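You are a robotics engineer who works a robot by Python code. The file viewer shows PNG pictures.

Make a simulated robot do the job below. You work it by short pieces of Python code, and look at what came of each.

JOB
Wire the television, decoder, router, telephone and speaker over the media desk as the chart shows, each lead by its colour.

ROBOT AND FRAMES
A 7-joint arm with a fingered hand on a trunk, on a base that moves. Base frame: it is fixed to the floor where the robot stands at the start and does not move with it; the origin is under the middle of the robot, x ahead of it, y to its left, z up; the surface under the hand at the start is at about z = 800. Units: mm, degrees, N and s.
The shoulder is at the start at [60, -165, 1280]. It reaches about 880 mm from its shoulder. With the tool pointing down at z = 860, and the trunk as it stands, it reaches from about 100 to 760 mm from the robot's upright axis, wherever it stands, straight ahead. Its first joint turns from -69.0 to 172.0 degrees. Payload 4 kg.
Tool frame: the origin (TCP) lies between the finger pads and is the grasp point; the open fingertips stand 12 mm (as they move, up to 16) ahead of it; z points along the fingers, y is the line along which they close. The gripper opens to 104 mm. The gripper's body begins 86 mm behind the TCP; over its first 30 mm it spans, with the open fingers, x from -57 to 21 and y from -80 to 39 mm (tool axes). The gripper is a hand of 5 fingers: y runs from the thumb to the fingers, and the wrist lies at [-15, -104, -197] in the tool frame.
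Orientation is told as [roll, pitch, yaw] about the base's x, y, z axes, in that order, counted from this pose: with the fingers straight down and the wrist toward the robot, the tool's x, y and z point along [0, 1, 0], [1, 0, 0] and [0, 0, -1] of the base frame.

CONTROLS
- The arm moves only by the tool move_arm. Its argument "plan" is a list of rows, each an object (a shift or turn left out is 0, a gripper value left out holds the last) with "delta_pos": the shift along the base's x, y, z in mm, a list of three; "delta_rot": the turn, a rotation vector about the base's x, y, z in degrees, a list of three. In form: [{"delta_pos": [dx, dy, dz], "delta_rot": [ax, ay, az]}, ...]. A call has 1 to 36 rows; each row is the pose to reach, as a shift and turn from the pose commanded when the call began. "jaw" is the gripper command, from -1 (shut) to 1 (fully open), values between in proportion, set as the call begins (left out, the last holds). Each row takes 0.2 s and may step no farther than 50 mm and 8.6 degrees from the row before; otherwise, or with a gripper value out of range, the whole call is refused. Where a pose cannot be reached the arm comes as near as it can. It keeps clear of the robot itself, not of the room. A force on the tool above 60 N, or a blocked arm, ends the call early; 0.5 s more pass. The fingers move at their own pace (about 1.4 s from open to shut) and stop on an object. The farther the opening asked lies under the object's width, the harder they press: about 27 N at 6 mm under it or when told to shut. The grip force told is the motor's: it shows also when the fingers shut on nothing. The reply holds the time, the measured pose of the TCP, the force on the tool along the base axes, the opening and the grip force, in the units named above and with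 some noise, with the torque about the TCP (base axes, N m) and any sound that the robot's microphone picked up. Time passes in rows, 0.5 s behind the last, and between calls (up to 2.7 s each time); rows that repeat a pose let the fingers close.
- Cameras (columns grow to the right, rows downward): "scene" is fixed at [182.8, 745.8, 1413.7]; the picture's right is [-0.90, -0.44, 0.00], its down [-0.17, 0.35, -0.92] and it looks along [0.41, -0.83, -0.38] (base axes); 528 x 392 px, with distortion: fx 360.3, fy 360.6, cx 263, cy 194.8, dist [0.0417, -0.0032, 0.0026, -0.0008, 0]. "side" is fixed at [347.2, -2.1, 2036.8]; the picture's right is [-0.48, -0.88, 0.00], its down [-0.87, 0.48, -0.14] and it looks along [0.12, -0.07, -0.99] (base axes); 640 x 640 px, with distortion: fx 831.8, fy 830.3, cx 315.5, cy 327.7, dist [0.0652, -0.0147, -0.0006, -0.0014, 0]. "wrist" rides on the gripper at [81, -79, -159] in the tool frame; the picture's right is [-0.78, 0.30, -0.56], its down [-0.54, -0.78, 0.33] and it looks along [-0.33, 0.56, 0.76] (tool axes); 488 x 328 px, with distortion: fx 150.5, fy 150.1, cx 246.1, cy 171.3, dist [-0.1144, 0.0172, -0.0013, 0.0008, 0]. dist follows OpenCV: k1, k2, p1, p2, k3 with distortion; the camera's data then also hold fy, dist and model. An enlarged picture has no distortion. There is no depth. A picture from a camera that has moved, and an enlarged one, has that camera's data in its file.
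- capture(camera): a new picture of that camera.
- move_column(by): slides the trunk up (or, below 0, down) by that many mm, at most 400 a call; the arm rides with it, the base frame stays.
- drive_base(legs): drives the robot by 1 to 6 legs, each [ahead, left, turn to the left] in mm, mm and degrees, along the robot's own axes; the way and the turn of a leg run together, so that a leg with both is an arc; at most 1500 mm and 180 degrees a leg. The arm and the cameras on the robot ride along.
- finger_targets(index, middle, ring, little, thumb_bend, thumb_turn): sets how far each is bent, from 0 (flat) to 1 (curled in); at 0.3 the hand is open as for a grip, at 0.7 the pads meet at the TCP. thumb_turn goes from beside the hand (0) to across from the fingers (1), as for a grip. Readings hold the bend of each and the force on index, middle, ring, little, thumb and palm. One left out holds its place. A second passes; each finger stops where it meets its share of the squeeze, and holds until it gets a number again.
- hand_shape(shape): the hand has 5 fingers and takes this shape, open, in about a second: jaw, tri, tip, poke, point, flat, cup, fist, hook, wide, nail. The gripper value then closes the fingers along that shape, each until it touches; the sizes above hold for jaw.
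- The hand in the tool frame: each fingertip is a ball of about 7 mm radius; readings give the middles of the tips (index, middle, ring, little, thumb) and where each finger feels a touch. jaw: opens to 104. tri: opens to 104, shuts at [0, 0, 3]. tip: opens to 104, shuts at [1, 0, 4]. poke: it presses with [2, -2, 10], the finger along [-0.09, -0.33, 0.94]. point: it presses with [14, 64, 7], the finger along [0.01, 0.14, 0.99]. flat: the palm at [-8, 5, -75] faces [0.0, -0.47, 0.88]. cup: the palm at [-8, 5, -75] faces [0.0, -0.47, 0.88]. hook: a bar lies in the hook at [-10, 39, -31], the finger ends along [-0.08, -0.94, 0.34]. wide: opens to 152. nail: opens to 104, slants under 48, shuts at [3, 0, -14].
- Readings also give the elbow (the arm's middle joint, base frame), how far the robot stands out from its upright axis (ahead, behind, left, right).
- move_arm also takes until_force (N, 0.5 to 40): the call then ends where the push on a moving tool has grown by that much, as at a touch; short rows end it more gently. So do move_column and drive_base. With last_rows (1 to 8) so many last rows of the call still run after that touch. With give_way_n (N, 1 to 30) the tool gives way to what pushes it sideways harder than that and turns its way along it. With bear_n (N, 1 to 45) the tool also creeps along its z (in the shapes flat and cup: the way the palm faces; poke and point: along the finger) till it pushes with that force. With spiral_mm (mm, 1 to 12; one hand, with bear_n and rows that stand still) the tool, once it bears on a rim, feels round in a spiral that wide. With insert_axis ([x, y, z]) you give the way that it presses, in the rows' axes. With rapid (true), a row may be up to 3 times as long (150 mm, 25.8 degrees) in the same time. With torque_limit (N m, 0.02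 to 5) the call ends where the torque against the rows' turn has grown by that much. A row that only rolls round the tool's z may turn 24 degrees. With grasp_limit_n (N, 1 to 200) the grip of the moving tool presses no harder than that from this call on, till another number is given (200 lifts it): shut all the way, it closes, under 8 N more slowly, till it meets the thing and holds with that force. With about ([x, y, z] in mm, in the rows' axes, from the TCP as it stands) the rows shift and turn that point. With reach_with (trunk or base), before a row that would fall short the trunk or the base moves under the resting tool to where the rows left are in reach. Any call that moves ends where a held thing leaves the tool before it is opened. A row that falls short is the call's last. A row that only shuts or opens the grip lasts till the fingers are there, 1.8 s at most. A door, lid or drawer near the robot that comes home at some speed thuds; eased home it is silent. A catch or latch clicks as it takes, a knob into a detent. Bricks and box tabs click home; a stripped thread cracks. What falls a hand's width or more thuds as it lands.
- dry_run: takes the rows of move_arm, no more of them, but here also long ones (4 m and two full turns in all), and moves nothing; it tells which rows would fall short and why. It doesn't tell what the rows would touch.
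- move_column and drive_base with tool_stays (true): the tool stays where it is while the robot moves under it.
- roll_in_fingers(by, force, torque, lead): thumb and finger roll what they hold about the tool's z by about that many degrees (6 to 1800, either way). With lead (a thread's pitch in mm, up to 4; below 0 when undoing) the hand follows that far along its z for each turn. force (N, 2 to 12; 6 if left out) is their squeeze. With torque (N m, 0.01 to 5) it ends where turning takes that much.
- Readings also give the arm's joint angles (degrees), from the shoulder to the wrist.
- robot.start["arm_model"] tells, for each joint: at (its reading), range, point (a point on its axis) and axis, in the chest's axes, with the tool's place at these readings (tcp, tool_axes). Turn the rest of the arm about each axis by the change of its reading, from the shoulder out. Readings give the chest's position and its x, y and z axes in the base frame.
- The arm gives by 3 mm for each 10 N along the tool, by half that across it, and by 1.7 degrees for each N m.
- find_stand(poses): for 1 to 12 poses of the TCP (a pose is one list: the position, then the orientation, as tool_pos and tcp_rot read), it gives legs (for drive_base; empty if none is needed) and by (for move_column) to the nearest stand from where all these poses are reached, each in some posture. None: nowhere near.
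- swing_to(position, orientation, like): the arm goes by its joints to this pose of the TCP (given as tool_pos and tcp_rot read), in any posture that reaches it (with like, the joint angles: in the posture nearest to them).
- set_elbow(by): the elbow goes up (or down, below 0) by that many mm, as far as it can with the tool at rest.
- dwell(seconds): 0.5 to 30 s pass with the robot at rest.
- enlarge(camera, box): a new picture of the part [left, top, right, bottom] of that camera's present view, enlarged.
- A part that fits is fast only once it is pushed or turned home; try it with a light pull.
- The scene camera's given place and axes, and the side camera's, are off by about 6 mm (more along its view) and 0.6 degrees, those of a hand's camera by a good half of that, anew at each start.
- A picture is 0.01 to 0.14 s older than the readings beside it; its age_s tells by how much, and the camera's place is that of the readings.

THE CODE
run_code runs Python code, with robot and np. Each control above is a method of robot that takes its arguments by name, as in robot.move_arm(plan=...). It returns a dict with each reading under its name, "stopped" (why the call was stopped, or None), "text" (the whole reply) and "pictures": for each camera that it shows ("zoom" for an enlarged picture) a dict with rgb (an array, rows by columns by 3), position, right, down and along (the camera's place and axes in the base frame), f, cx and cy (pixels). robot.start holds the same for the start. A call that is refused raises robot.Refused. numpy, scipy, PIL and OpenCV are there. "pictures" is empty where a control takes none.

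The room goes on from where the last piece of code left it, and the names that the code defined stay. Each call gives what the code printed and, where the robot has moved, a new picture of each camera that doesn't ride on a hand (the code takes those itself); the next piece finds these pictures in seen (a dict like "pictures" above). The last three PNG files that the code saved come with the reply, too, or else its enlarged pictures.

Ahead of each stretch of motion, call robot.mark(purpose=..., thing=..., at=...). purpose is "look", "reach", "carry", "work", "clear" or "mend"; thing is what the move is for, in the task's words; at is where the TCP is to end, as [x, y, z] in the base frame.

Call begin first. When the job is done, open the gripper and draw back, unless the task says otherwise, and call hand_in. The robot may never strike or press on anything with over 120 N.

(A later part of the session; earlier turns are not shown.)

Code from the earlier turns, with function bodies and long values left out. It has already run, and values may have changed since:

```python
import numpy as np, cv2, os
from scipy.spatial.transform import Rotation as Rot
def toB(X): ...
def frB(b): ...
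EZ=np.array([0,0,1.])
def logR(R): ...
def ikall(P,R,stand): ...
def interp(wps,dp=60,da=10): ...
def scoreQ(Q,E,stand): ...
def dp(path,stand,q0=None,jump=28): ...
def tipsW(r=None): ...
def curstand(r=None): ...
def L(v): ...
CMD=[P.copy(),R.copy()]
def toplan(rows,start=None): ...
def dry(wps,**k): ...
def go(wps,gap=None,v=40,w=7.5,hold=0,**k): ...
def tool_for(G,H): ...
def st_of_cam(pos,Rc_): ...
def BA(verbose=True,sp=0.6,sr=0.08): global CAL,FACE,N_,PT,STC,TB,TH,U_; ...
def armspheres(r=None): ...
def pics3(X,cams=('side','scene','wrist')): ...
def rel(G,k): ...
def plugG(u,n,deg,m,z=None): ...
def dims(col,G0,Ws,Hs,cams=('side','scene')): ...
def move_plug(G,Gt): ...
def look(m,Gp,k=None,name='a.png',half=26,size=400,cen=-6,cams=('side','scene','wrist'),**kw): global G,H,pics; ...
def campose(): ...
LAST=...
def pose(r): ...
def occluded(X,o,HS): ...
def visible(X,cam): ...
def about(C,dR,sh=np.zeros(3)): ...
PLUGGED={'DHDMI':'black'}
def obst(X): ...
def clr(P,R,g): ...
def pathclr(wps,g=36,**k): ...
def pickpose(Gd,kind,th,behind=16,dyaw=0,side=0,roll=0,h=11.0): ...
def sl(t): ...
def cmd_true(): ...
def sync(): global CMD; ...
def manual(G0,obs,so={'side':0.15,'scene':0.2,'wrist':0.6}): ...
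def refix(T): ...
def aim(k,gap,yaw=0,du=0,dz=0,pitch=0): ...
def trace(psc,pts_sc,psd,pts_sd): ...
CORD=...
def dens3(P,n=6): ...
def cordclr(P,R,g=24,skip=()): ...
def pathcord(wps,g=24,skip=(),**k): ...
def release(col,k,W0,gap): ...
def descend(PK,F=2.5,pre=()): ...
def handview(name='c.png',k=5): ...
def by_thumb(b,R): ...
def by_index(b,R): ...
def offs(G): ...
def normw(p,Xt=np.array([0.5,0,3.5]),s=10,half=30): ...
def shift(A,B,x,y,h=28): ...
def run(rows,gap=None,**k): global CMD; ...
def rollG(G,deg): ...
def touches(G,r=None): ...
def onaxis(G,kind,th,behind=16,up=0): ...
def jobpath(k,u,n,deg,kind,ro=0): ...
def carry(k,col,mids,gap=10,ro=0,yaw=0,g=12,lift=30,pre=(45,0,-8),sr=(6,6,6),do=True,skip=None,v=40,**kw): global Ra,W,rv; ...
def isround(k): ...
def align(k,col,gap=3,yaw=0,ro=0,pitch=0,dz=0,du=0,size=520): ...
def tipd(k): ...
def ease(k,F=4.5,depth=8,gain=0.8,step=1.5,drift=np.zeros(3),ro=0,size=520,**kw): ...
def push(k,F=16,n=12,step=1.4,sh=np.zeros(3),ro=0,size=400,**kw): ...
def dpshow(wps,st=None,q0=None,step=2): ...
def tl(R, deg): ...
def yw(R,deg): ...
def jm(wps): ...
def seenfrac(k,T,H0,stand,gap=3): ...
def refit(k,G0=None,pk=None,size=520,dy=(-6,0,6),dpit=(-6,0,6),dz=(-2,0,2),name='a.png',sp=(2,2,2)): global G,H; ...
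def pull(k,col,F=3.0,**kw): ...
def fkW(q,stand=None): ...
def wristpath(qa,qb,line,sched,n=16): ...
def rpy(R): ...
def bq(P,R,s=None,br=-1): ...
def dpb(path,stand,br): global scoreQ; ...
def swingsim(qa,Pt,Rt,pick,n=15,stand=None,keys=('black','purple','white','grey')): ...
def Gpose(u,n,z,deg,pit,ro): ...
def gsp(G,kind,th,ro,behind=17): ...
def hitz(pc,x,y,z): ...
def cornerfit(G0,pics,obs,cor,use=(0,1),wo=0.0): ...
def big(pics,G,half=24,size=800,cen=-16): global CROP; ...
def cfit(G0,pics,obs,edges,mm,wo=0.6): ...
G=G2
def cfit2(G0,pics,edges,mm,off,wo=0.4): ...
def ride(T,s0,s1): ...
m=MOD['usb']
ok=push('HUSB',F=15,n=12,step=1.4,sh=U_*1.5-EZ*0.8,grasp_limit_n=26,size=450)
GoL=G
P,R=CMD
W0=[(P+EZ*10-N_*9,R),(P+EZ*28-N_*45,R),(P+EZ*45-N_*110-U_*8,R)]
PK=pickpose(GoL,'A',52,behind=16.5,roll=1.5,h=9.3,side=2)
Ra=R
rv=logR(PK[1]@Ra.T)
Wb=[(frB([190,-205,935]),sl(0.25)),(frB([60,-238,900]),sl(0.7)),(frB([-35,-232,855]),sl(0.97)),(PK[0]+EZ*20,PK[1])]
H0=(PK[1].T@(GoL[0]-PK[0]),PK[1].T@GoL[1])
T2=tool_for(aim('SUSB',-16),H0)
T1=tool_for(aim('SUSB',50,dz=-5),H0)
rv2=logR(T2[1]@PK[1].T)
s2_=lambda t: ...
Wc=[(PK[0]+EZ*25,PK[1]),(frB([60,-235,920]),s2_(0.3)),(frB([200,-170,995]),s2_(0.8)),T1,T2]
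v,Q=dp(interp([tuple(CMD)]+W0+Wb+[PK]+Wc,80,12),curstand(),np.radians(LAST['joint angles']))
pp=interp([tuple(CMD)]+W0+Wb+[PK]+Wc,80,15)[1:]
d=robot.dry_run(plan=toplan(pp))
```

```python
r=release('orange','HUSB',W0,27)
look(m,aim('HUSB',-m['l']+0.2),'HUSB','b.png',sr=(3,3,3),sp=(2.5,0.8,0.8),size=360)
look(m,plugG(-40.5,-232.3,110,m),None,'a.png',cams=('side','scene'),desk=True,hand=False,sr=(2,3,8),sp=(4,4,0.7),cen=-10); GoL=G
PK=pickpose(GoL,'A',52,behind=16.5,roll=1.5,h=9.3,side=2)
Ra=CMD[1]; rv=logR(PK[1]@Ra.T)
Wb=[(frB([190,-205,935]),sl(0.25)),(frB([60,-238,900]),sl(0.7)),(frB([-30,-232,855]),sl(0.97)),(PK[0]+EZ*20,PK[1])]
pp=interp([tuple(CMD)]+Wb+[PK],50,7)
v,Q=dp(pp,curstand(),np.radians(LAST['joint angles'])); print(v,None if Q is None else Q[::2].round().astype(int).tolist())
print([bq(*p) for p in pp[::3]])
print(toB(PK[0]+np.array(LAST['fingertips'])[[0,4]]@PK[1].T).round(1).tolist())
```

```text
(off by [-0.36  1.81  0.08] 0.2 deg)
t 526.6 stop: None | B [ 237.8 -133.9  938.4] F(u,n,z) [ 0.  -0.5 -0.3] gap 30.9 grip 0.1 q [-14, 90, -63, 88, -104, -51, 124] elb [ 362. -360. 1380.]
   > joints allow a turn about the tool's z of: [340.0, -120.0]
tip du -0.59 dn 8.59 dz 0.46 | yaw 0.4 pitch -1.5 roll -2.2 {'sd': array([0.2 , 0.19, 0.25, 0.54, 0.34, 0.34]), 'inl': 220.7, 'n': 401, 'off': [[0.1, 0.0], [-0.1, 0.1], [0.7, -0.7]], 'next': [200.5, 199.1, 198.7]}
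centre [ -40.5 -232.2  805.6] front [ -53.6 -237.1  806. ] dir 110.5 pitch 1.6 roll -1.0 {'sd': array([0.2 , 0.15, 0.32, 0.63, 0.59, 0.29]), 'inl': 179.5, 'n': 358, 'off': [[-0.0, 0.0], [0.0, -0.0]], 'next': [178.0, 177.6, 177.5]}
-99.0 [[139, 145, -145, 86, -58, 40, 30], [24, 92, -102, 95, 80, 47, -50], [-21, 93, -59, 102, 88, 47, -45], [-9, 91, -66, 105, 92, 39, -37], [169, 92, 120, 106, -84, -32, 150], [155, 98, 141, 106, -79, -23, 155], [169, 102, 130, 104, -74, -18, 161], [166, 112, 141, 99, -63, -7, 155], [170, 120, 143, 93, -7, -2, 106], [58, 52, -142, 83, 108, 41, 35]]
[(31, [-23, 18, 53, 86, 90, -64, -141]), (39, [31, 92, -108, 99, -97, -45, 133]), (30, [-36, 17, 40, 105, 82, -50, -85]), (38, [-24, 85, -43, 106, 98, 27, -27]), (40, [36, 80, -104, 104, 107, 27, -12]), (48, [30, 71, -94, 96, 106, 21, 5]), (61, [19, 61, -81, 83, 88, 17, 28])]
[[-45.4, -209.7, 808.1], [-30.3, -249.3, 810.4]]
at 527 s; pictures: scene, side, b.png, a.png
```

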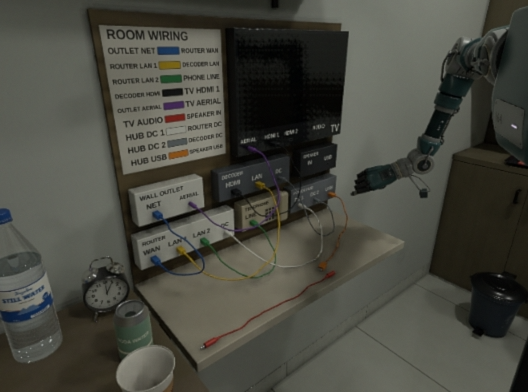

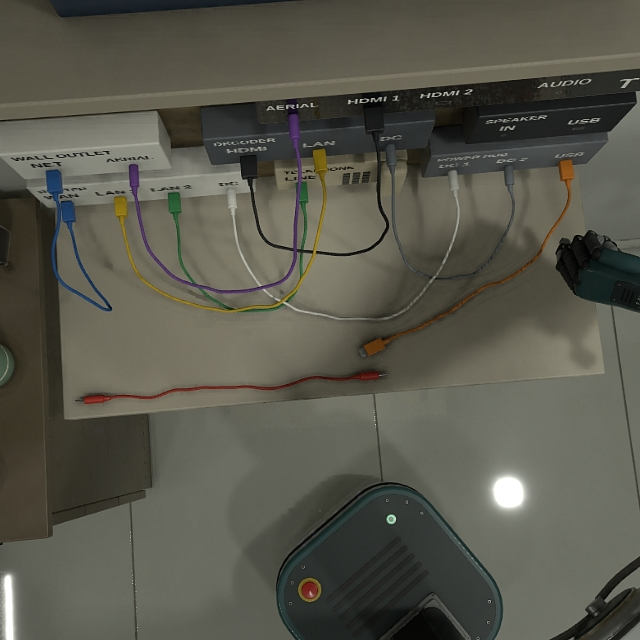

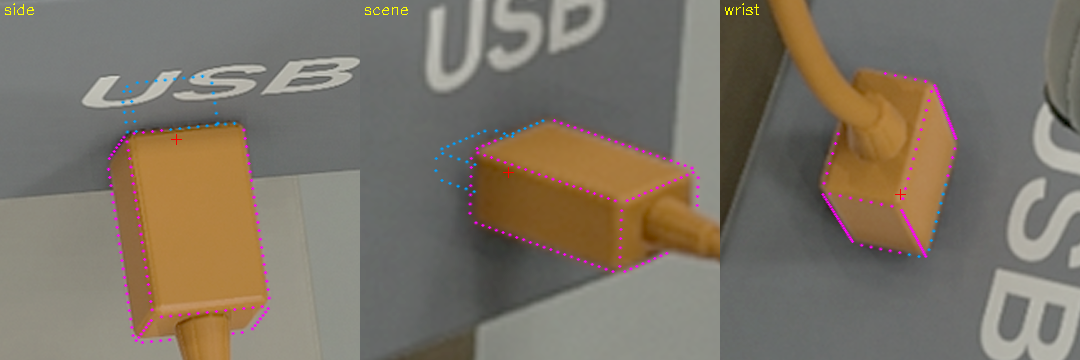

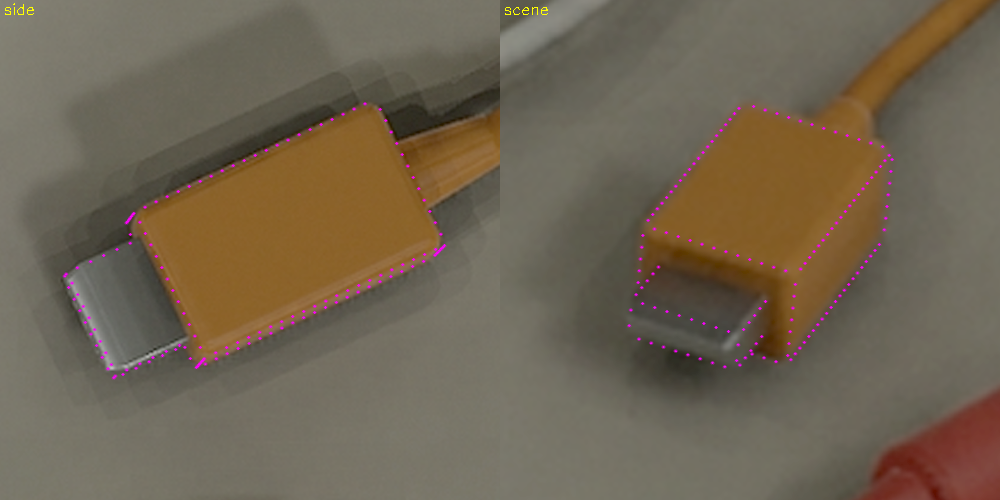

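```python
HV=(PK[0]+EZ*60,PK[1]); qa=np.array(LAST['joint angles'])
Q,E=ikall(*PK,curstand()); Qd=np.degrees(Q); sc_=scoreQ(Q,E,curstand())
for i in np.where((sc_>5)&(Qd[:,2]<20)&(Qd[:,2]>-120))[0][::2]: print(Qd[i].round().astype(int).tolist(),round(sc_[i]),toB(E[i]).round())
print()
for o in swingsim(qa,*HV,lambda Q:(Q[:,5]<0)&(Q[:,2]<30)&(Q[:,2]>-100),keys=('black','white','grey','orange')): print(o)
```

```text
[45, 59, -118, 83, 100, 30, 30] 29 [ 245. -293. 1257.]
[35, 61, -104, 83, 96, 25, 29] 43 [ 264. -311. 1247.]
[24, 61, -89, 83, 91, 20, 28] 58 [ 280. -331. 1235.]
[14, 61, -73, 83, 84, 14, 29] 61 [ 292. -353. 1223.]
[5, 58, -59, 83, 73, 9, 34] 61 [ 301. -376. 1209.]
[-3, 55, -47, 83, 40, 4, 61] 61 [ 306. -400. 1194.]
[-8, 52, -36, 83, -45, 4, 140] 32 [ 307. -423. 1179.]
[-13, 47, -27, 83, -74, 9, 164] 8 [ 305. -447. 1163.]
[-18, 27, 2, 83, -101, 31, 167] 5 [ 256. -530. 1105.]
[-18, 22, 7, 83, -105, 36, 164] 8 [ 236. -545. 1094.]
[-17, 17, 13, 83, -109, 41, 162] 10 [ 214. -559. 1083.]
[-15, 12, 19, 83, -113, 46, 159] 13 [ 189. -569. 1074.]
[40, 60, -111, 83, -82, -28, -151] 21 [ 255. -302. 1252.]
[30, 61, -96, 83, -87, -22, -152] 20 [ 272. -321. 1241.]
[19, 61, -81, 83, -92, -17, -152] 20 [ 286. -342. 1229.]
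[9, 60, -66, 83, -101, -11, -150] 22 [ 297. -364. 1216.]
[1, 57, -53, 83, -118, -6, -138] 34 [ 304. -388. 1201.]
[-8, 52, -36, 83, 135, -4, -40] 29 [ 307. -423. 1179.]
[-13, 47, -27, 83, 106, -9, -16] 53 [ 305. -447. 1163.]
[-15, 42, -19, 83, 95, -15, -11] 51 [ 298. -470. 1148.]
[-17, 37, -11, 83, 89, -20, -11] 49 [ 288. -491. 1133.]
[-18, 32, -5, 83, 84, -25, -12] 48 [ 274. -511. 1119.]
[-18, 27, 2, 83, 79, -31, -13] 48 [ 256. -530. 1105.]
[-18, 22, 7, 83, 75, -36, -16] 42 [ 236. -545. 1094.]
[-17, 17, 13, 83, 71, -41, -18] 28 [ 214. -559. 1083.]
[-15, 12, 19, 83, 67, -46, -21] 15 [ 189. -569. 1074.]

([-3, 65, -49, 96, -54, -5, 162], 10, 'clr', 75.6, 'low', 51.5, {'black': 67, 'white': 25, 'grey': 8, 'orange': 29}, [[205, -140, 906], [139, -163, 865], [45, -199, 853]])
([-11, 61, -35, 96, 30, -3, 73], 48, 'clr', 52.0, 'low', 18.0, {'black': 67, 'white': 29, 'grey': 17, 'orange': -7}, [[242, -119, 902], [198, -163, 836], [72, -219, 823]])
([-17, 56, -25, 96, 66, -8, 31], 48, 'clr', 42.2, 'low', 1.4, {'black': 67, 'white': 34, 'grey': 28, 'orange': -1}, [[255, -111, 902], [214, -173, 824], [70, -237, 814]])
([-20, 51, -17, 96, 72, -14, 20], 46, 'clr', 37.6, 'low', -3.0, {'black': 67, 'white': 32, 'grey': 28, 'orange': -6}, [[251, -107, 903], [211, -170, 821], [67, -238, 810]])
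([-22, 45, -10, 96, 73, -20, 13], 44, 'clr', 34.3, 'low', -4.9, {'black': 67, 'white': 29, 'grey': 20, 'orange': -9}, [[244, -103, 905], [205, -165, 821], [63, -236, 808]])
([-23, 39, -4, 96, 72, -26, 8], 43, 'clr', 33.0, 'low', -6.0, {'black': 67, 'white': 25, 'grey': 12, 'orange': -8}, [[236, -99, 907], [198, -158, 822], [59, -232, 806]])
([-23, 34, 2, 96, 71, -31, 4], 43, 'clr', 33.7, 'low', -6.2, {'black': 67, 'white': 22, 'grey': 2, 'orange': -9}, [[227, -95, 910], [191, -151, 825], [56, -229, 805]])
([-22, 28, 7, 96, 69, -37, 1], 44, 'clr', 29.9, 'low', -5.1, {'black': 67, 'white': 19, 'grey': -7, 'orange': -8}, [[219, -90, 914], [184, -142, 830], [53, -224, 806]])
([-21, 22, 12, 96, 66, -43, -3], 42, 'clr', 20.6, 'low', -2.6, {'black': 67, 'white': 14, 'grey': -7, 'orange': -6}, [[210, -85, 919], [177, -133, 836], [50, -218, 807]])
([-20, 17, 17, 96, 64, -48, -7], 28, 'clr', 12.8, 'low', 1.5, {'black': 67, 'white': 9, 'grey': -10, 'orange': -5}, [[201, -79, 924], [172, -123, 843], [48, -212, 810]])
([-18, 11, 23, 96, 61, -54, -10], 13, 'clr', 2.5, 'low', 7.3, {'black': 67, 'white': 4, 'grey': -7, 'orange': 0}, [[192, -73, 931], [167, -112, 854], [47, -204, 815]])
at 527 s; pictures: none, as the robot has not moved
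```

```python
print(pathclr(Wb,g=26)); print({k:min(v) for k,v in pathcord(Wb,g=26).items()})
if dry(Wb):
    robot.mark(purpose='reach',thing='orange plug (left end)',at=L(PK[0]))
    r=go(Wb,gap=26)
    look(m,GoL,None,'a.png',desk=True,sr=(1,1,3),sp=(2,2,0.5),cen=-10,size=450); print(offs(G)); print(toB(tipsW()[[0,4]]).round(1))
    d=robot.dry_run(plan=toplan(interp([tuple(CMD),PK]+Wc,80,15)[1:])); print(d['text'].split('\n')[0])
```

```text
[92.4, 108.4, 123.3, 138.3, 146.9, 150.8, 155.0, 156.0, 154.0, 150.0, 147.4, 143.0, 136.5, 127.9, 123.7, 123.3, 122.5]
{'black': 84, 'purple': 179, 'blue': 317, 'grey': 15, 'white': 20, 'green': 109, 'yellow': 120, 'orange': 22}
17 rows: every row is in reach
   (off by [ 1.44 -1.68  0.91] 0.4 deg)
t 530.2 stop: None | B [ -34.9 -230.1  832.9] F(u,n,z) [-0.1 -0.  -0.1] gap 24.5 grip 0.0 q [-9, 56, -38, 89, -66, 0, 165] elb [ 321. -410. 1194.]
   > joints allow a turn about the tool's z of: [0.0, 0.0]
centre [ -40.6 -232.2  805.6] front [ -53.7 -237.1  806. ] dir 110.6 pitch 1.8 roll -1.0 {'sd': array([0.18, 0.14, 0.26, 0.54, 0.43, 0.26]), 'inl': 247.9, 'n': 484, 'off': [[-0.0, -0.0], [0.0, -0.0], [-0.2, 0.4]], 'next': [247.8, 247.5, 247.5]}
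tips [[-17.3, -20.3, 23.7], [-17.7, 21.3, 26.2]] | pinch line above axis 24.86
[[ -43.8 -212.1  829.5]
 [ -28.8 -251.   831.3]]
every row is in reach
at 530 s; pictures: scene, side, a.png
```

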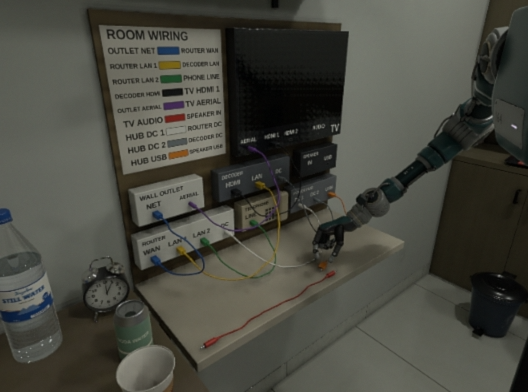

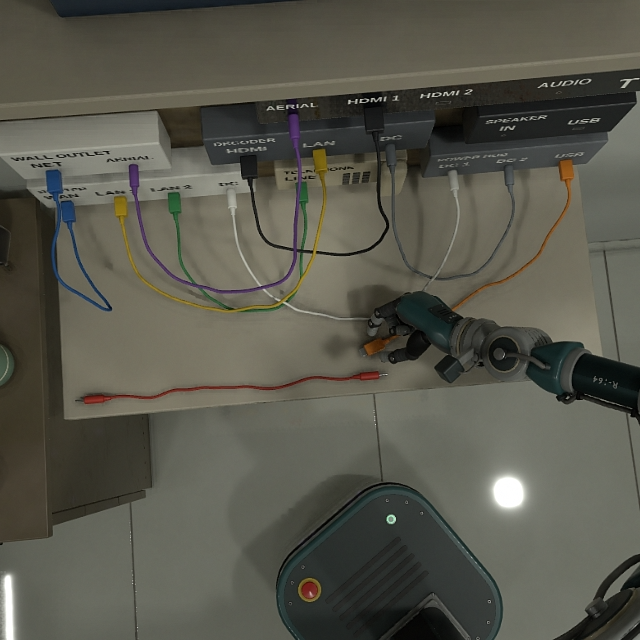

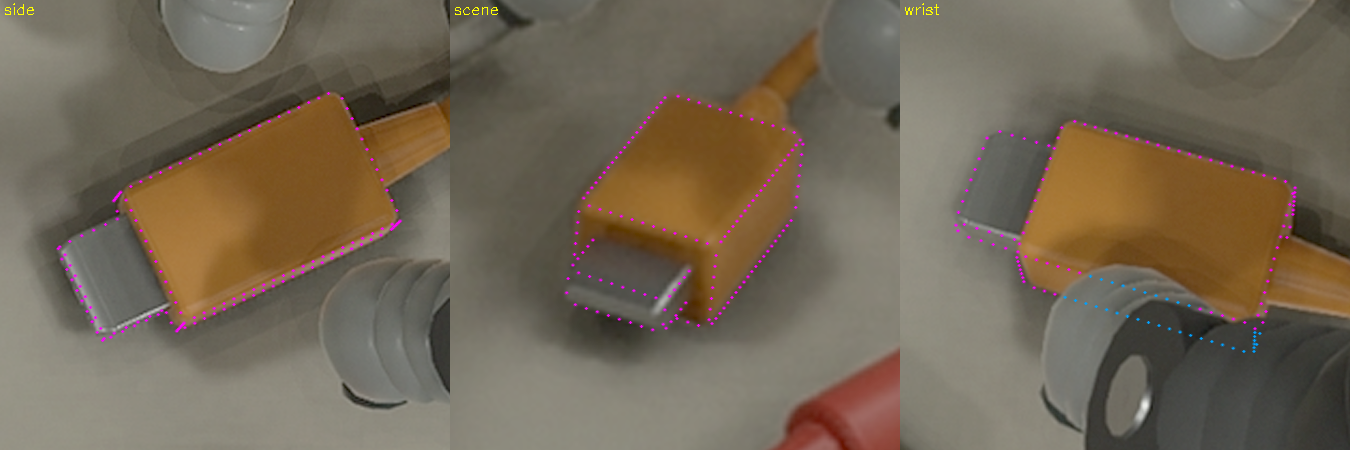

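```python
GoL=G; PK=pickpose(GoL,'A',52,behind=16,roll=0.5,h=8.8,side=0.8)
r=descend(PK,F=3.5)
if r['stopped'] and toB(tipsW()[[0,4]])[:,2].max()<812.5:
    P,R=CMD; r=run([(P-EZ*1.5,R)]*4,gap=0,grasp_limit_n=20); print(r['finger forces'])
look(m,GoL,None,'a.png',sr=(3,3,4),sp=(2,2,1),cen=-10,size=450); print(offs(G),touches(G))
```

```text
(off by [-1.06 -0.17  0.61] 0.3 deg)
t 531.2 stop: None | B [ -37.9 -229.   815.6] F(u,n,z) [ 0.5 -0.4  0.6] gap 24.5 grip 0.1 q [-10, 51, -34, 85, -60, 4, 154] elb [ 312. -427. 1176.]
   > joints allow a turn about the tool's z of: [0.0, -360.0]
   (resynced, off by 7.8 mm 0.3 deg)
t 533.2 stop: stopped in row 7: the force on the tool changed by as much as was asked; the commanded pose now lies on the row's line, as far along as the tool got | B [ -37.6 -227.8  812.7] F(u,n,z) [ 0.5 -0.1  0.5] gap 25.4 grip 0.1 q [-10, 50, -33, 84, -61, 4, 154] elb [ 308. -428. 1175.]
   > touch: [[-6.2, 21.1, 11.2], -, -, -, [-5.2, -22.6, 12.2]]
   > joints allow a turn about the tool's z of: [0.0, -110.0]
   > stopped in row 7: the force on the tool changed by as much as was asked; the commanded pose now lies on the row's line, as far along as the tool got
[0.5, 0.1, 0.0, 0.0, 0.5, 0.0] [[-46.4, -209.7, 809.5], [-31.5, -248.6, 810.8]]
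   (off by [-0.32  1.14  1.2 ] 0.2 deg)
t 534.5 stop: None | B [ -37.2 -227.6  812.4] F(u,n,z) [ 0.4 -0.2  4.1] gap 10.1 grip 20.2 q [-11, 50, -32, 84, -61, 4, 153] elb [ 309. -432. 1172.]
   > mean force: [0.54, -0.41, 4.13]
   > touch: [[0.6, 9.9, 5.0], -, -, -, [-0.3, -7.8, 3.4]]
   > joints allow a turn about the tool's z of: [0.0, -110.0]
[21.0, 0.1, 0.0, 0.0, 22.0, 0.0]
centre [ -40.9 -227.8  805.6] front [ -53.9 -233.   806.2] dir 112.0 pitch 2.2 roll -0.8 {'sd': array([0.18, 0.15, 0.3 , 0.93, 0.51, 0.36]), 'inl': 155.5, 'n': 342, 'off': [[-0.0, -0.0], [-0.0, -0.1], [0.1, 0.5]], 'next': [154.9, 149.4, 142.3]}
tips [[-15.6, -11.0, 3.3], [-13.7, 12.4, 5.8]] | pinch line above axis 4.49 [[-14.0, -8.7, 3.0], [-15.3, 9.0, 4.2]]
at 535 s; pictures: scene, side, a.png
```

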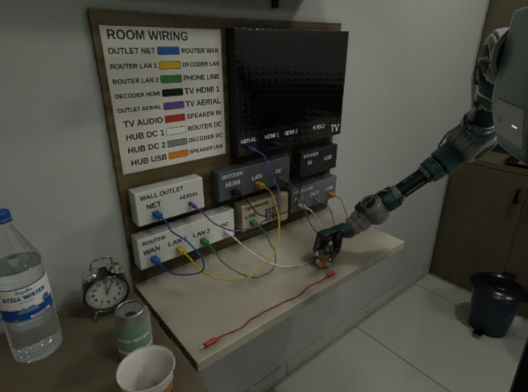

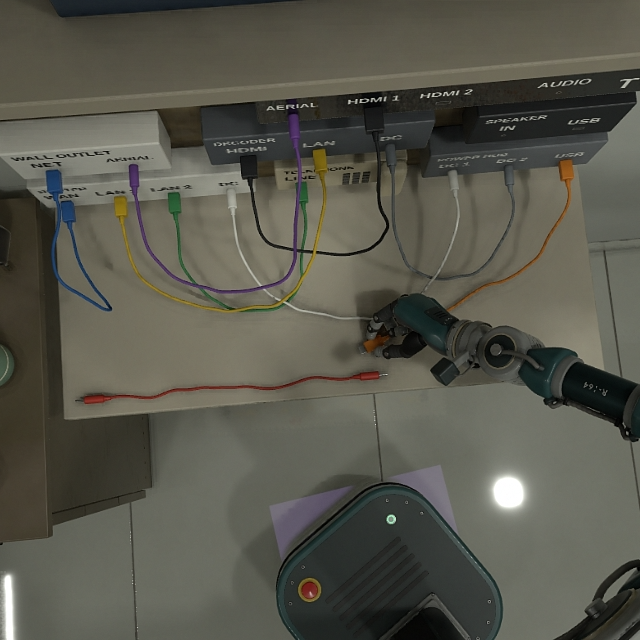

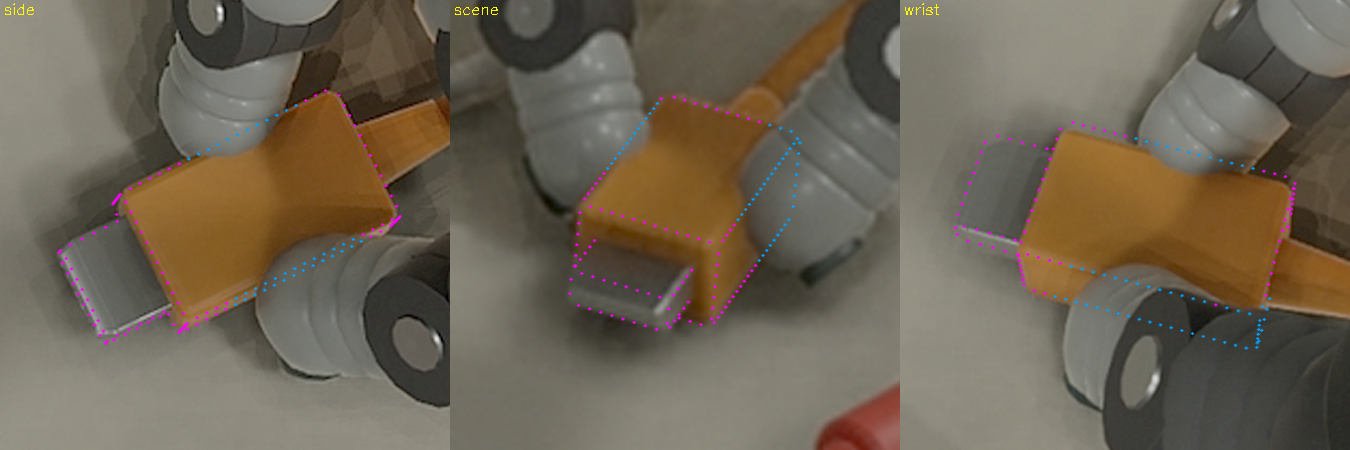

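```python
P,R=CMD
r=run([(P,R),(P-EZ*2,R),(P-EZ*4,R),(P-EZ*5,R),(P-EZ*5,R)],jaw=-1,grasp_limit_n=3); print(r['finger forces'])
P,R=CMD; r=run([(P,R)]*2,jaw=-1,grasp_limit_n=16); print(r['finger forces'])
look(m,G,None,'a.png',sr=(3,3,4),sp=(2,2,1),cen=-10,size=450); print(offs(G),touches(G))
```

```text
(off by [-0.59  1.24  5.7 ] 0.4 deg)
t 536.0 stop: None | B [ -37.5 -227.5  811.9] F(u,n,z) [-0.9  0.3 15. ] gap 12.3 grip 3.2 q [-11, 49, -30, 83, -60, 6, 152] elb [ 307. -438. 1166.]
   > touch: [[-1.6, 12.0, 8.2], -, -, -, [-1.1, -10.8, 6.8]]
   > joints allow a turn about the tool's z of: [0.0, -100.0]
[14.2, 0.0, 0.0, 0.0, 11.4, 0.0]
   (off by [-1.24  0.73  5.8 ] 0.4 deg)
t 536.9 stop: None | B [ -38.1 -228.   812. ] F(u,n,z) [-1.7  1.6 14.6] gap 8.8 grip 15.8 q [-11, 49, -30, 83, -60, 6, 152] elb [ 307. -438. 1166.]
   > mean force: [0.33, -0.24, 14.2]
   > touch: [[-1.5, 11.9, 6.9], -, -, -, [-0.3, -7.4, 3.5]]
   > joints allow a turn about the tool's z of: [0.0, -100.0]
[29.0, 0.0, 0.0, 0.0, 20.3, 0.0]
centre [ -42.5 -227.2  805.8] front [ -55.5 -232.3  806.4] dir 111.4 pitch 2.2 roll -0.0 {'sd': array([0.18, 0.15, 0.29, 0.9 , 0.49, 0.34]), 'inl': 164.9, 'n': 371, 'off': [[-0.0, 0.0], [0.0, -0.0], [0.3, -0.1]], 'next': [164.5, 163.9, 163.8]}
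tips [[-15.4, -10.1, 3.3], [-15.1, 13.9, 4.1]] | pinch line above axis 3.63 [[-14.8, -9.5, -0.2], [-15.7, 9.8, 3.3]]
at 537 s; pictures: scene, side, a.png
```

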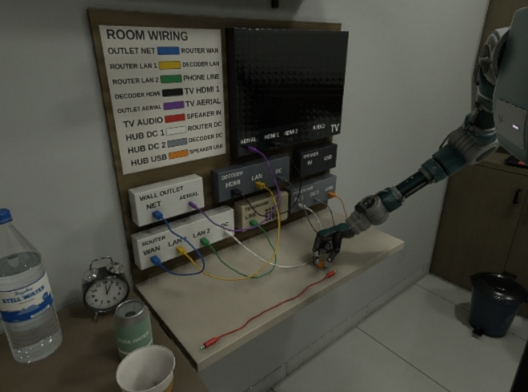

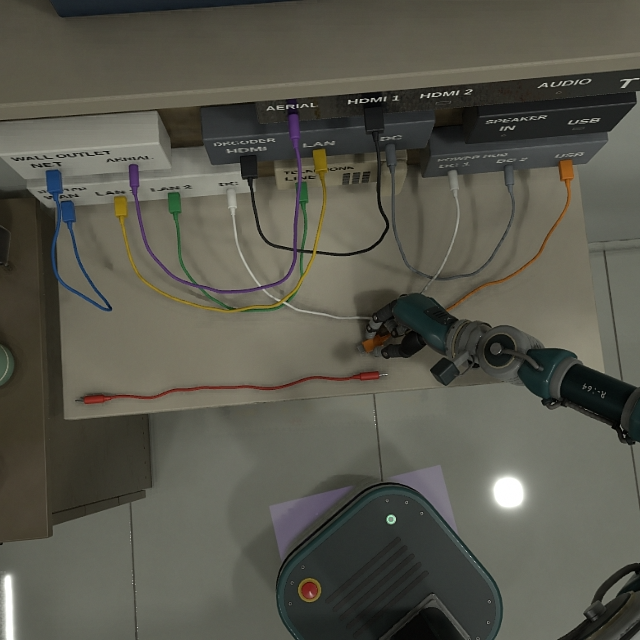

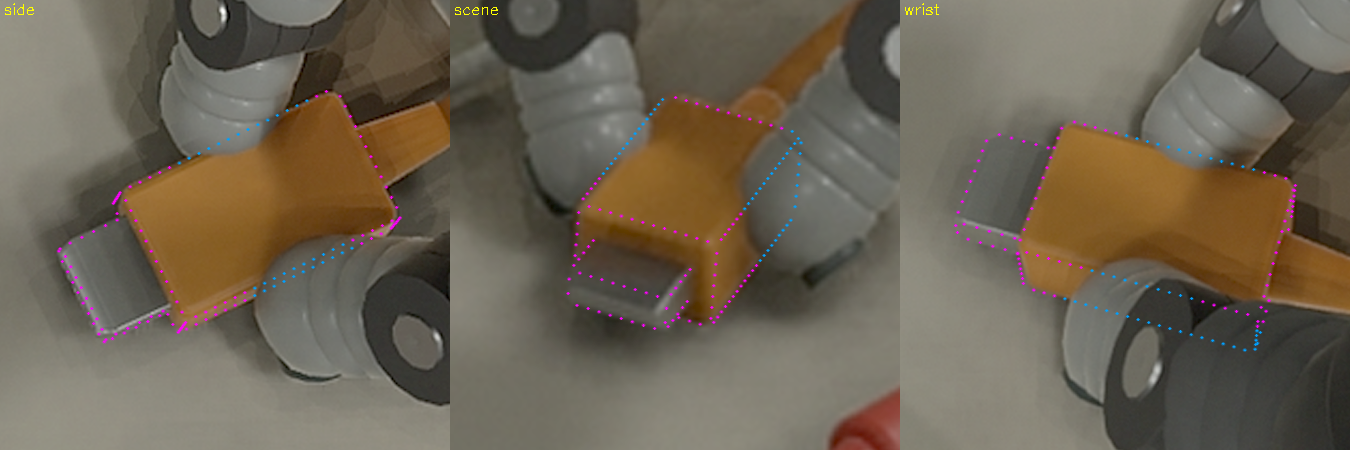

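```python
CMD[0]=CMD[0]+EZ*0  # commanded pose is 5.8 mm below the measured one
carry('SUSB','orange',[((15,-235,895),0.42),((130,-195,975),0.8),((212,-125,1008),0.95)],lift=30,pre=(45,0,-4),gap=11,yaw=-1,v=28,sr=(8,10,8),grasp_limit_n=14)
```

```text
turn 112 [124.6, 126.1, 135.2, 145.3, 153.3, 156.2, 158.8, 160.8, 156.4, 153.1, 151.4, 149.7, 151.9, 145.6, 136.9, 129.8, 123.6, 103.8, 78.3, 51.6, 33.1, 25.1]
{'black': [106, 95, 97, 103, 110, 116, 121, 127, 135, 138, 141, 144, 144, 145, 149, 157, 168, 169, 164, 156, 145, 141], 'purple': [195, 188, 192, 199, 203, 204, 204, 205, 207, 209, 210, 213, 218, 223, 231, 239, 250, 253, 249, 240, 229, 224], 'blue': [322, 322, 329, 337, 346, 352, 357, 366, 382, 400, 418, 436, 455, 469, 478, 486, 494, 501, 507, 510, 507, 507], 'grey': [16, 23, 35, 40, 44, 51, 56, 60, 64, 71, 84, 101, 115, 125, 125, 128, 131, 131, 127, 124, 125, 126], 'white': [15, 31, 40, 48, 56, 65, 74, 82, 91, 100, 110, 122, 135, 144, 146, 152, 161, 168, 167, 167, 168, 169], 'green': [112, 118, 129, 139, 149, 159, 170, 183, 202, 218, 235, 251, 268, 284, 299, 315, 331, 341, 344, 345, 342, 339], 'yellow': [129, 125, 131, 139, 146, 153, 159, 167, 176, 187, 201, 215, 227, 238, 248, 261, 271, 271, 269, 264, 255, 250]}
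margin 19.1 [ -7.  42.  10. 100.  -6. -92. 134.]
22 rows: every row is in reach
   (off by [ 0.1   1.19 -0.18] 0.3 deg)
t 541.9 stop: None | B [ 223.7  -36.3 1020.9] F(u,n,z) [-0.   0.3  0.3] gap 9.7 grip 6.5 q [-9, 53, 2, 101, 3, -94, 145] elb [ 314. -412. 1189.]
   > touch: [[1.8, 9.4, 4.0], -, -, -, [2.2, -7.8, 2.9]]
   > joints allow a turn about the tool's z of: [80.0, -130.0]
[7.0, 0.1, 0.0, 0.0, 7.0, 0.0]
tip du -0.90 dn -7.37 dz 0.22 | yaw -2.3 pitch 1.6 roll 2.8 {'sd': array([0.21, 0.25, 0.36, 1.08, 0.66, 0.62]), 'inl': 117.6, 'n': 281, 'off': [[0.1, -0.0], [-0.0, -0.0], [-0.3, 1.1]], 'next': [116.6, 109.6, 109.1]}
tips [[-16.6, -13.0, 4.3], [-16.4, 14.0, 5.1]] | pinch line above axis 4.67 [[-15.9, -8.4, 4.8], [-16.5, 8.8, 5.2]]
at 542 s; pictures: scene, side, a.png
```

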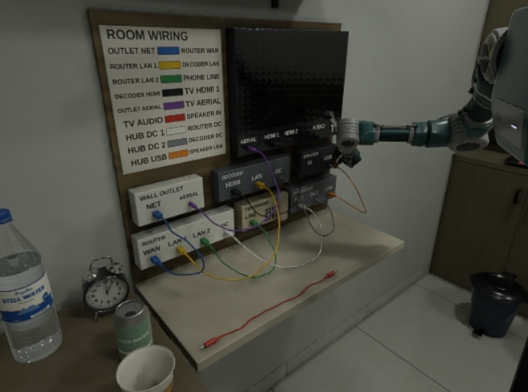

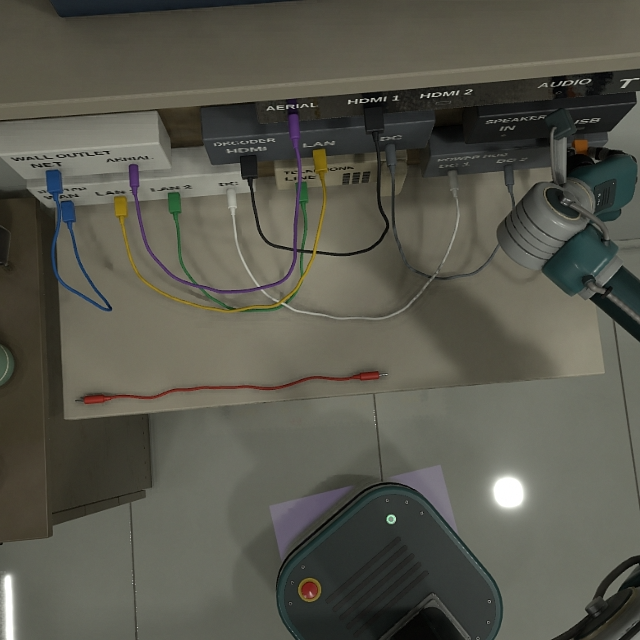

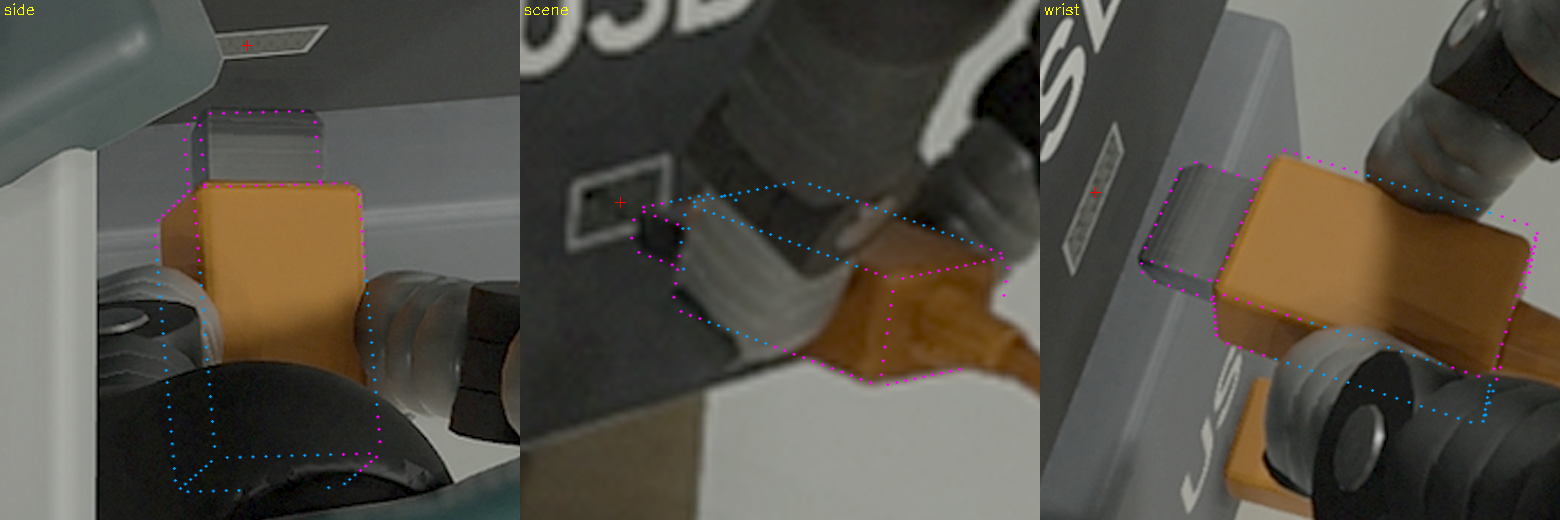

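```python
align('SUSB','orange',3.0,yaw=-1,pitch=1,size=520)
```

```text
(off by [-0.68  1.46 -0.63] 0.5 deg)
t 542.9 stop: None | B [ 224.1  -31.6 1020.5] F(u,n,z) [ 0.3 -0.1 -0.2] gap 9.8 grip 5.7 q [-7, 53, 0, 99, 2, -94, 143] elb [ 314. -410. 1190.]
   > touch: [[0.7, 8.7, 4.2], -, -, -, [1.2, -8.0, 2.9]]
   > joints allow a turn about the tool's z of: [90.0, -130.0]
tip du -0.15 dn -2.99 dz 0.21 | yaw -2.3 pitch 0.0 roll -0.0 {'sd': array([0.22, 0.23, 0.36, 1.  , 0.64, 0.59]), 'inl': 109.3, 'n': 270, 'off': [[0.1, -0.0], [-0.1, -0.0], [0.4, 1.2]], 'next': [108.8, 108.2, 106.8]}
tips [[-16.1, -13.6, 2.3], [-16.5, 14.0, 4.0]] | pinch line above axis 3.14 [[-16.5, -7.7, 2.9], [-17.3, 9.0, 3.5]]
at 543 s; pictures: scene, side, a.png
```

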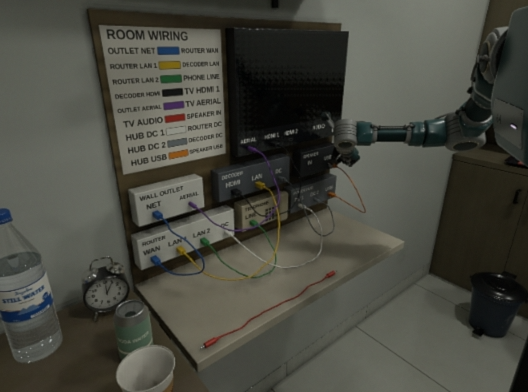

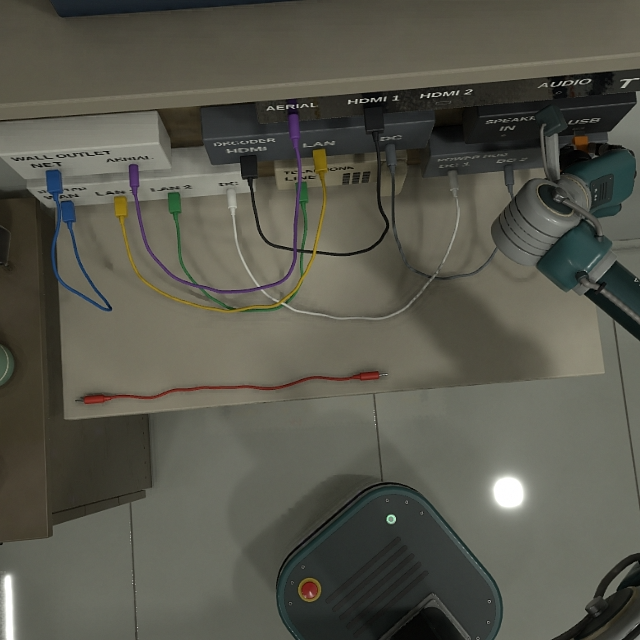

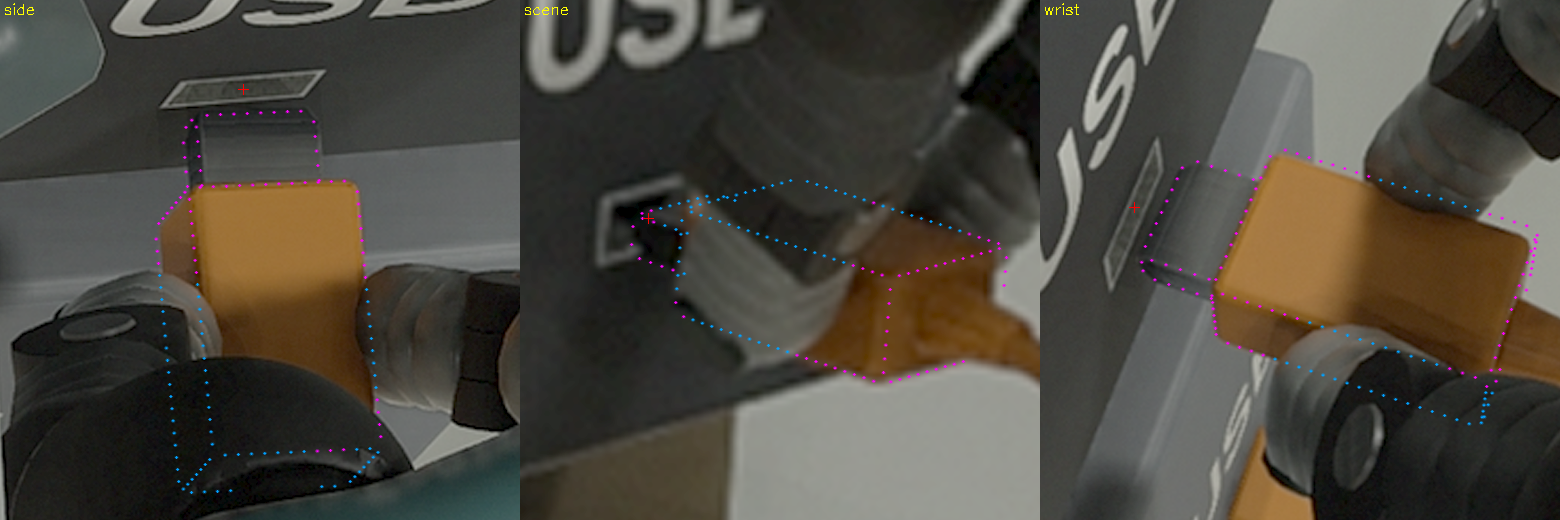

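```python
ease('SUSB',F=5,depth=7,step=1.3,drift=U_*0.6,size=520,jaw=-1,grasp_limit_n=12)
```

```text
(resynced, off by 0.6 mm 0.5 deg)
t 545.3 stop: stopped in row 8: the force on the tool changed by as much as was asked; the commanded pose now lies on the row's line, as far along as the tool got | B [ 225.4  -23.1 1020.5] F(u,n,z) [-0.9 -3.6 -0.1] gap 8.6 grip 12.3 q [-6, 53, 0, 98, 2, -94, 142] elb [ 310. -401. 1190.]
   > touch: [[-0.7, 8.9, 4.6], -, -, -, [0.1, -7.3, 2.8]]
   > joints allow a turn about the tool's z of: [220.0, -270.0]
   > stopped in row 8: the force on the tool changed by as much as was asked; the commanded pose now lies on the row's line, as far along as the tool got
[12.0, 0.0, 0.1, 0.0, 12.3, 0.1]
tip du 0.12 dn 2.64 dz 0.03 | yaw -0.3 pitch 0.9 roll -0.6 {'sd': array([0.21, 0.26, 0.45, 1.12, 0.91, 0.63]), 'inl': 99.7, 'n': 213, 'off': [[0.0, -0.0], [-0.0, -0.1], [0.4, 0.5]], 'next': [99.3, 69.3, 68.4]}
tips [[-13.8, -12.1, 2.1], [-14.8, 13.8, 3.2]] | pinch line above axis 2.63 [[-14.7, -8.1, 2.2], [-15.0, 8.1, 3.7]]
at 545 s; pictures: scene, side, a.png
```

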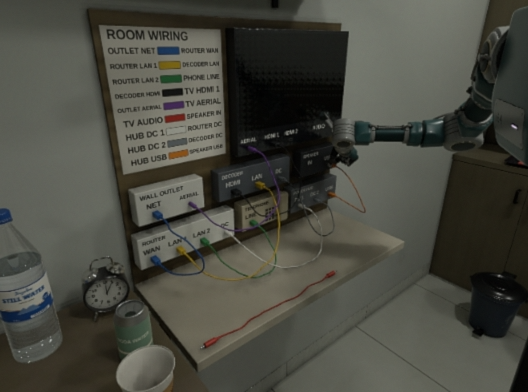

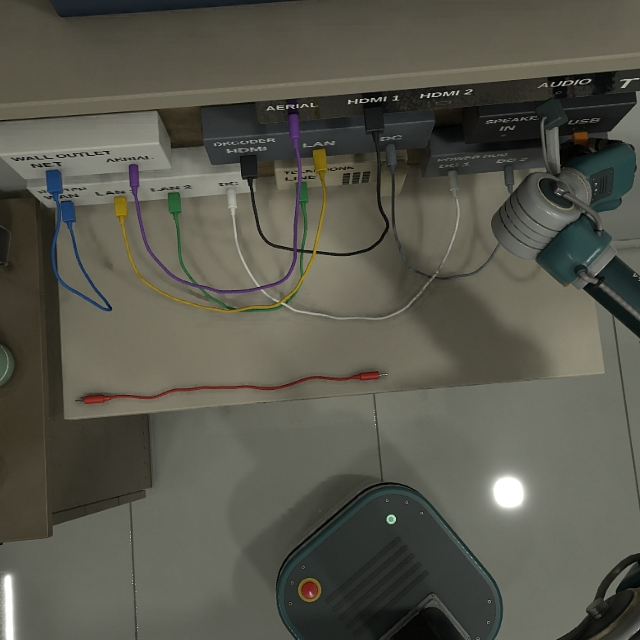

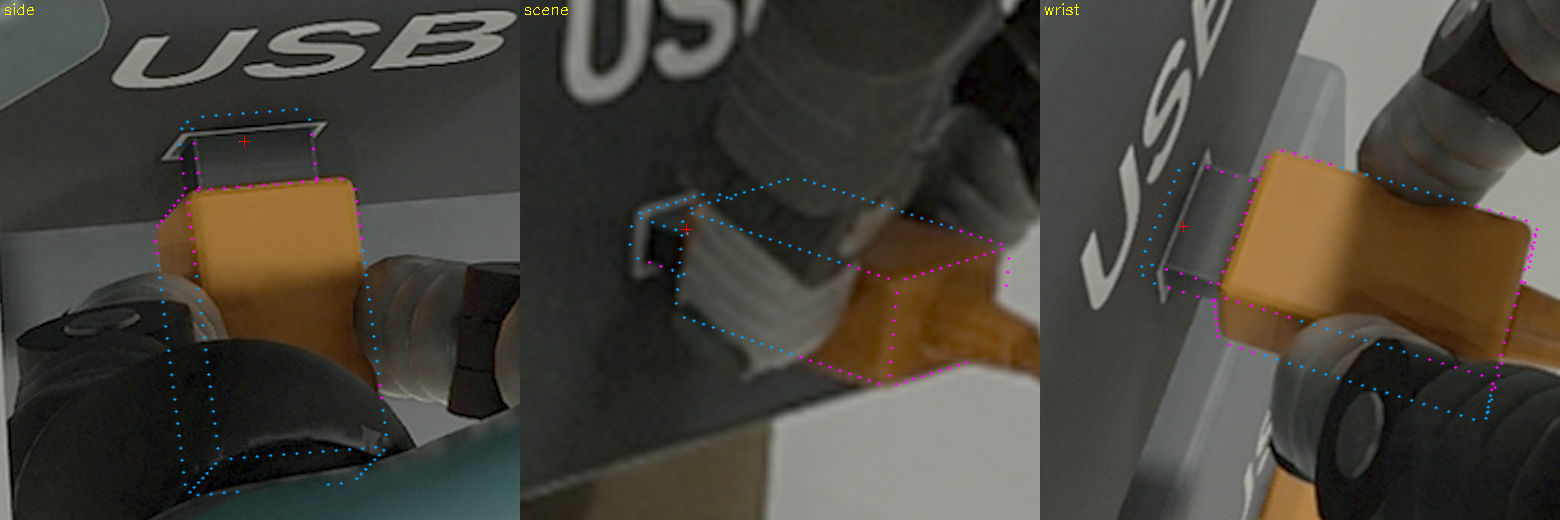

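```python
ok=push('SUSB',F=14,n=11,step=1.4,sh=-EZ*1.0-U_*0.3,jaw=-1,grasp_limit_n=24,size=450)
if ok:
    r=pull('SUSB','orange')
    look(m,aim('SUSB',-m['l']+0.2),'SUSB','b.png',sr=(3,3,3),sp=(2.5,0.8,0.8),size=420)
```

```text
(resynced, off by 10.4 mm 0.8 deg)
t 548.3 stop: stopped in row 11: the force on the tool changed by as much as was asked; the commanded pose now lies on the row's line, as far along as the tool got | B [ 224.8  -18.1 1019.6] F(u,n,z) [-1.  -9.2  3.2] gap 8.2 grip 24.0 q [-4, 53, -1, 96, 2, -93, 141] elb [ 303. -397. 1192.]
   > touch: [[0.6, 8.6, 3.7], -, -, -, [-0.2, -8.5, 2.8]]
   > joints allow a turn about the tool's z of: [210.0, -270.0]
   > heard: snap
   > stopped in row 11: the force on the tool changed by as much as was asked; the commanded pose now lies on the row's line, as far along as the tool got
[24.5, 0.0, 0.0, 0.0, 25.4, 0.0]
tip du -0.12 dn 8.54 dz 0.21 | yaw 0.4 pitch 2.0 roll -1.1 {'sd': array([0.22, 0.25, 0.44, 1.13, 0.87, 0.62]), 'inl': 103.6, 'n': 193, 'off': [[-0.0, -0.1], [-0.0, 0.0], [1.0, 0.3]], 'next': [103.1, 102.8, 93.3]}
tips [[-15.6, -12.5, 2.9], [-14.9, 13.4, 3.6]] | pinch line above axis 3.27 [[-15.1, -7.1, 3.0], [-16.0, 10.0, 2.9]]
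   (off by [-1.55  3.55 -0.26] 0.5 deg)
t 549.5 stop: None | B [ 223.6  -20.1 1019.7] F(u,n,z) [-0.8 -1.6  1.1] gap 8.2 grip 24.4 q [-5, 53, -1, 97, 1, -93, 141] elb [ 307. -400. 1187.]
   > touch: [[1.3, 9.1, 3.9], -, -, -, [1.8, -7.5, 3.4]]
   > joints allow a turn about the tool's z of: [210.0, -270.0]
tip du -0.17 dn 8.73 dz -0.07 | yaw -0.0 pitch 0.4 roll 0.2 {'sd': array([0.21, 0.25, 0.46, 1.12, 0.97, 0.75]), 'inl': 100.8, 'n': 201, 'off': [[0.0, 0.0], [-0.1, -0.0], [0.2, 0.3]], 'next': [94.8, 94.6, 90.0]}
at 550 s; pictures: scene, side, a.png, b.png
```

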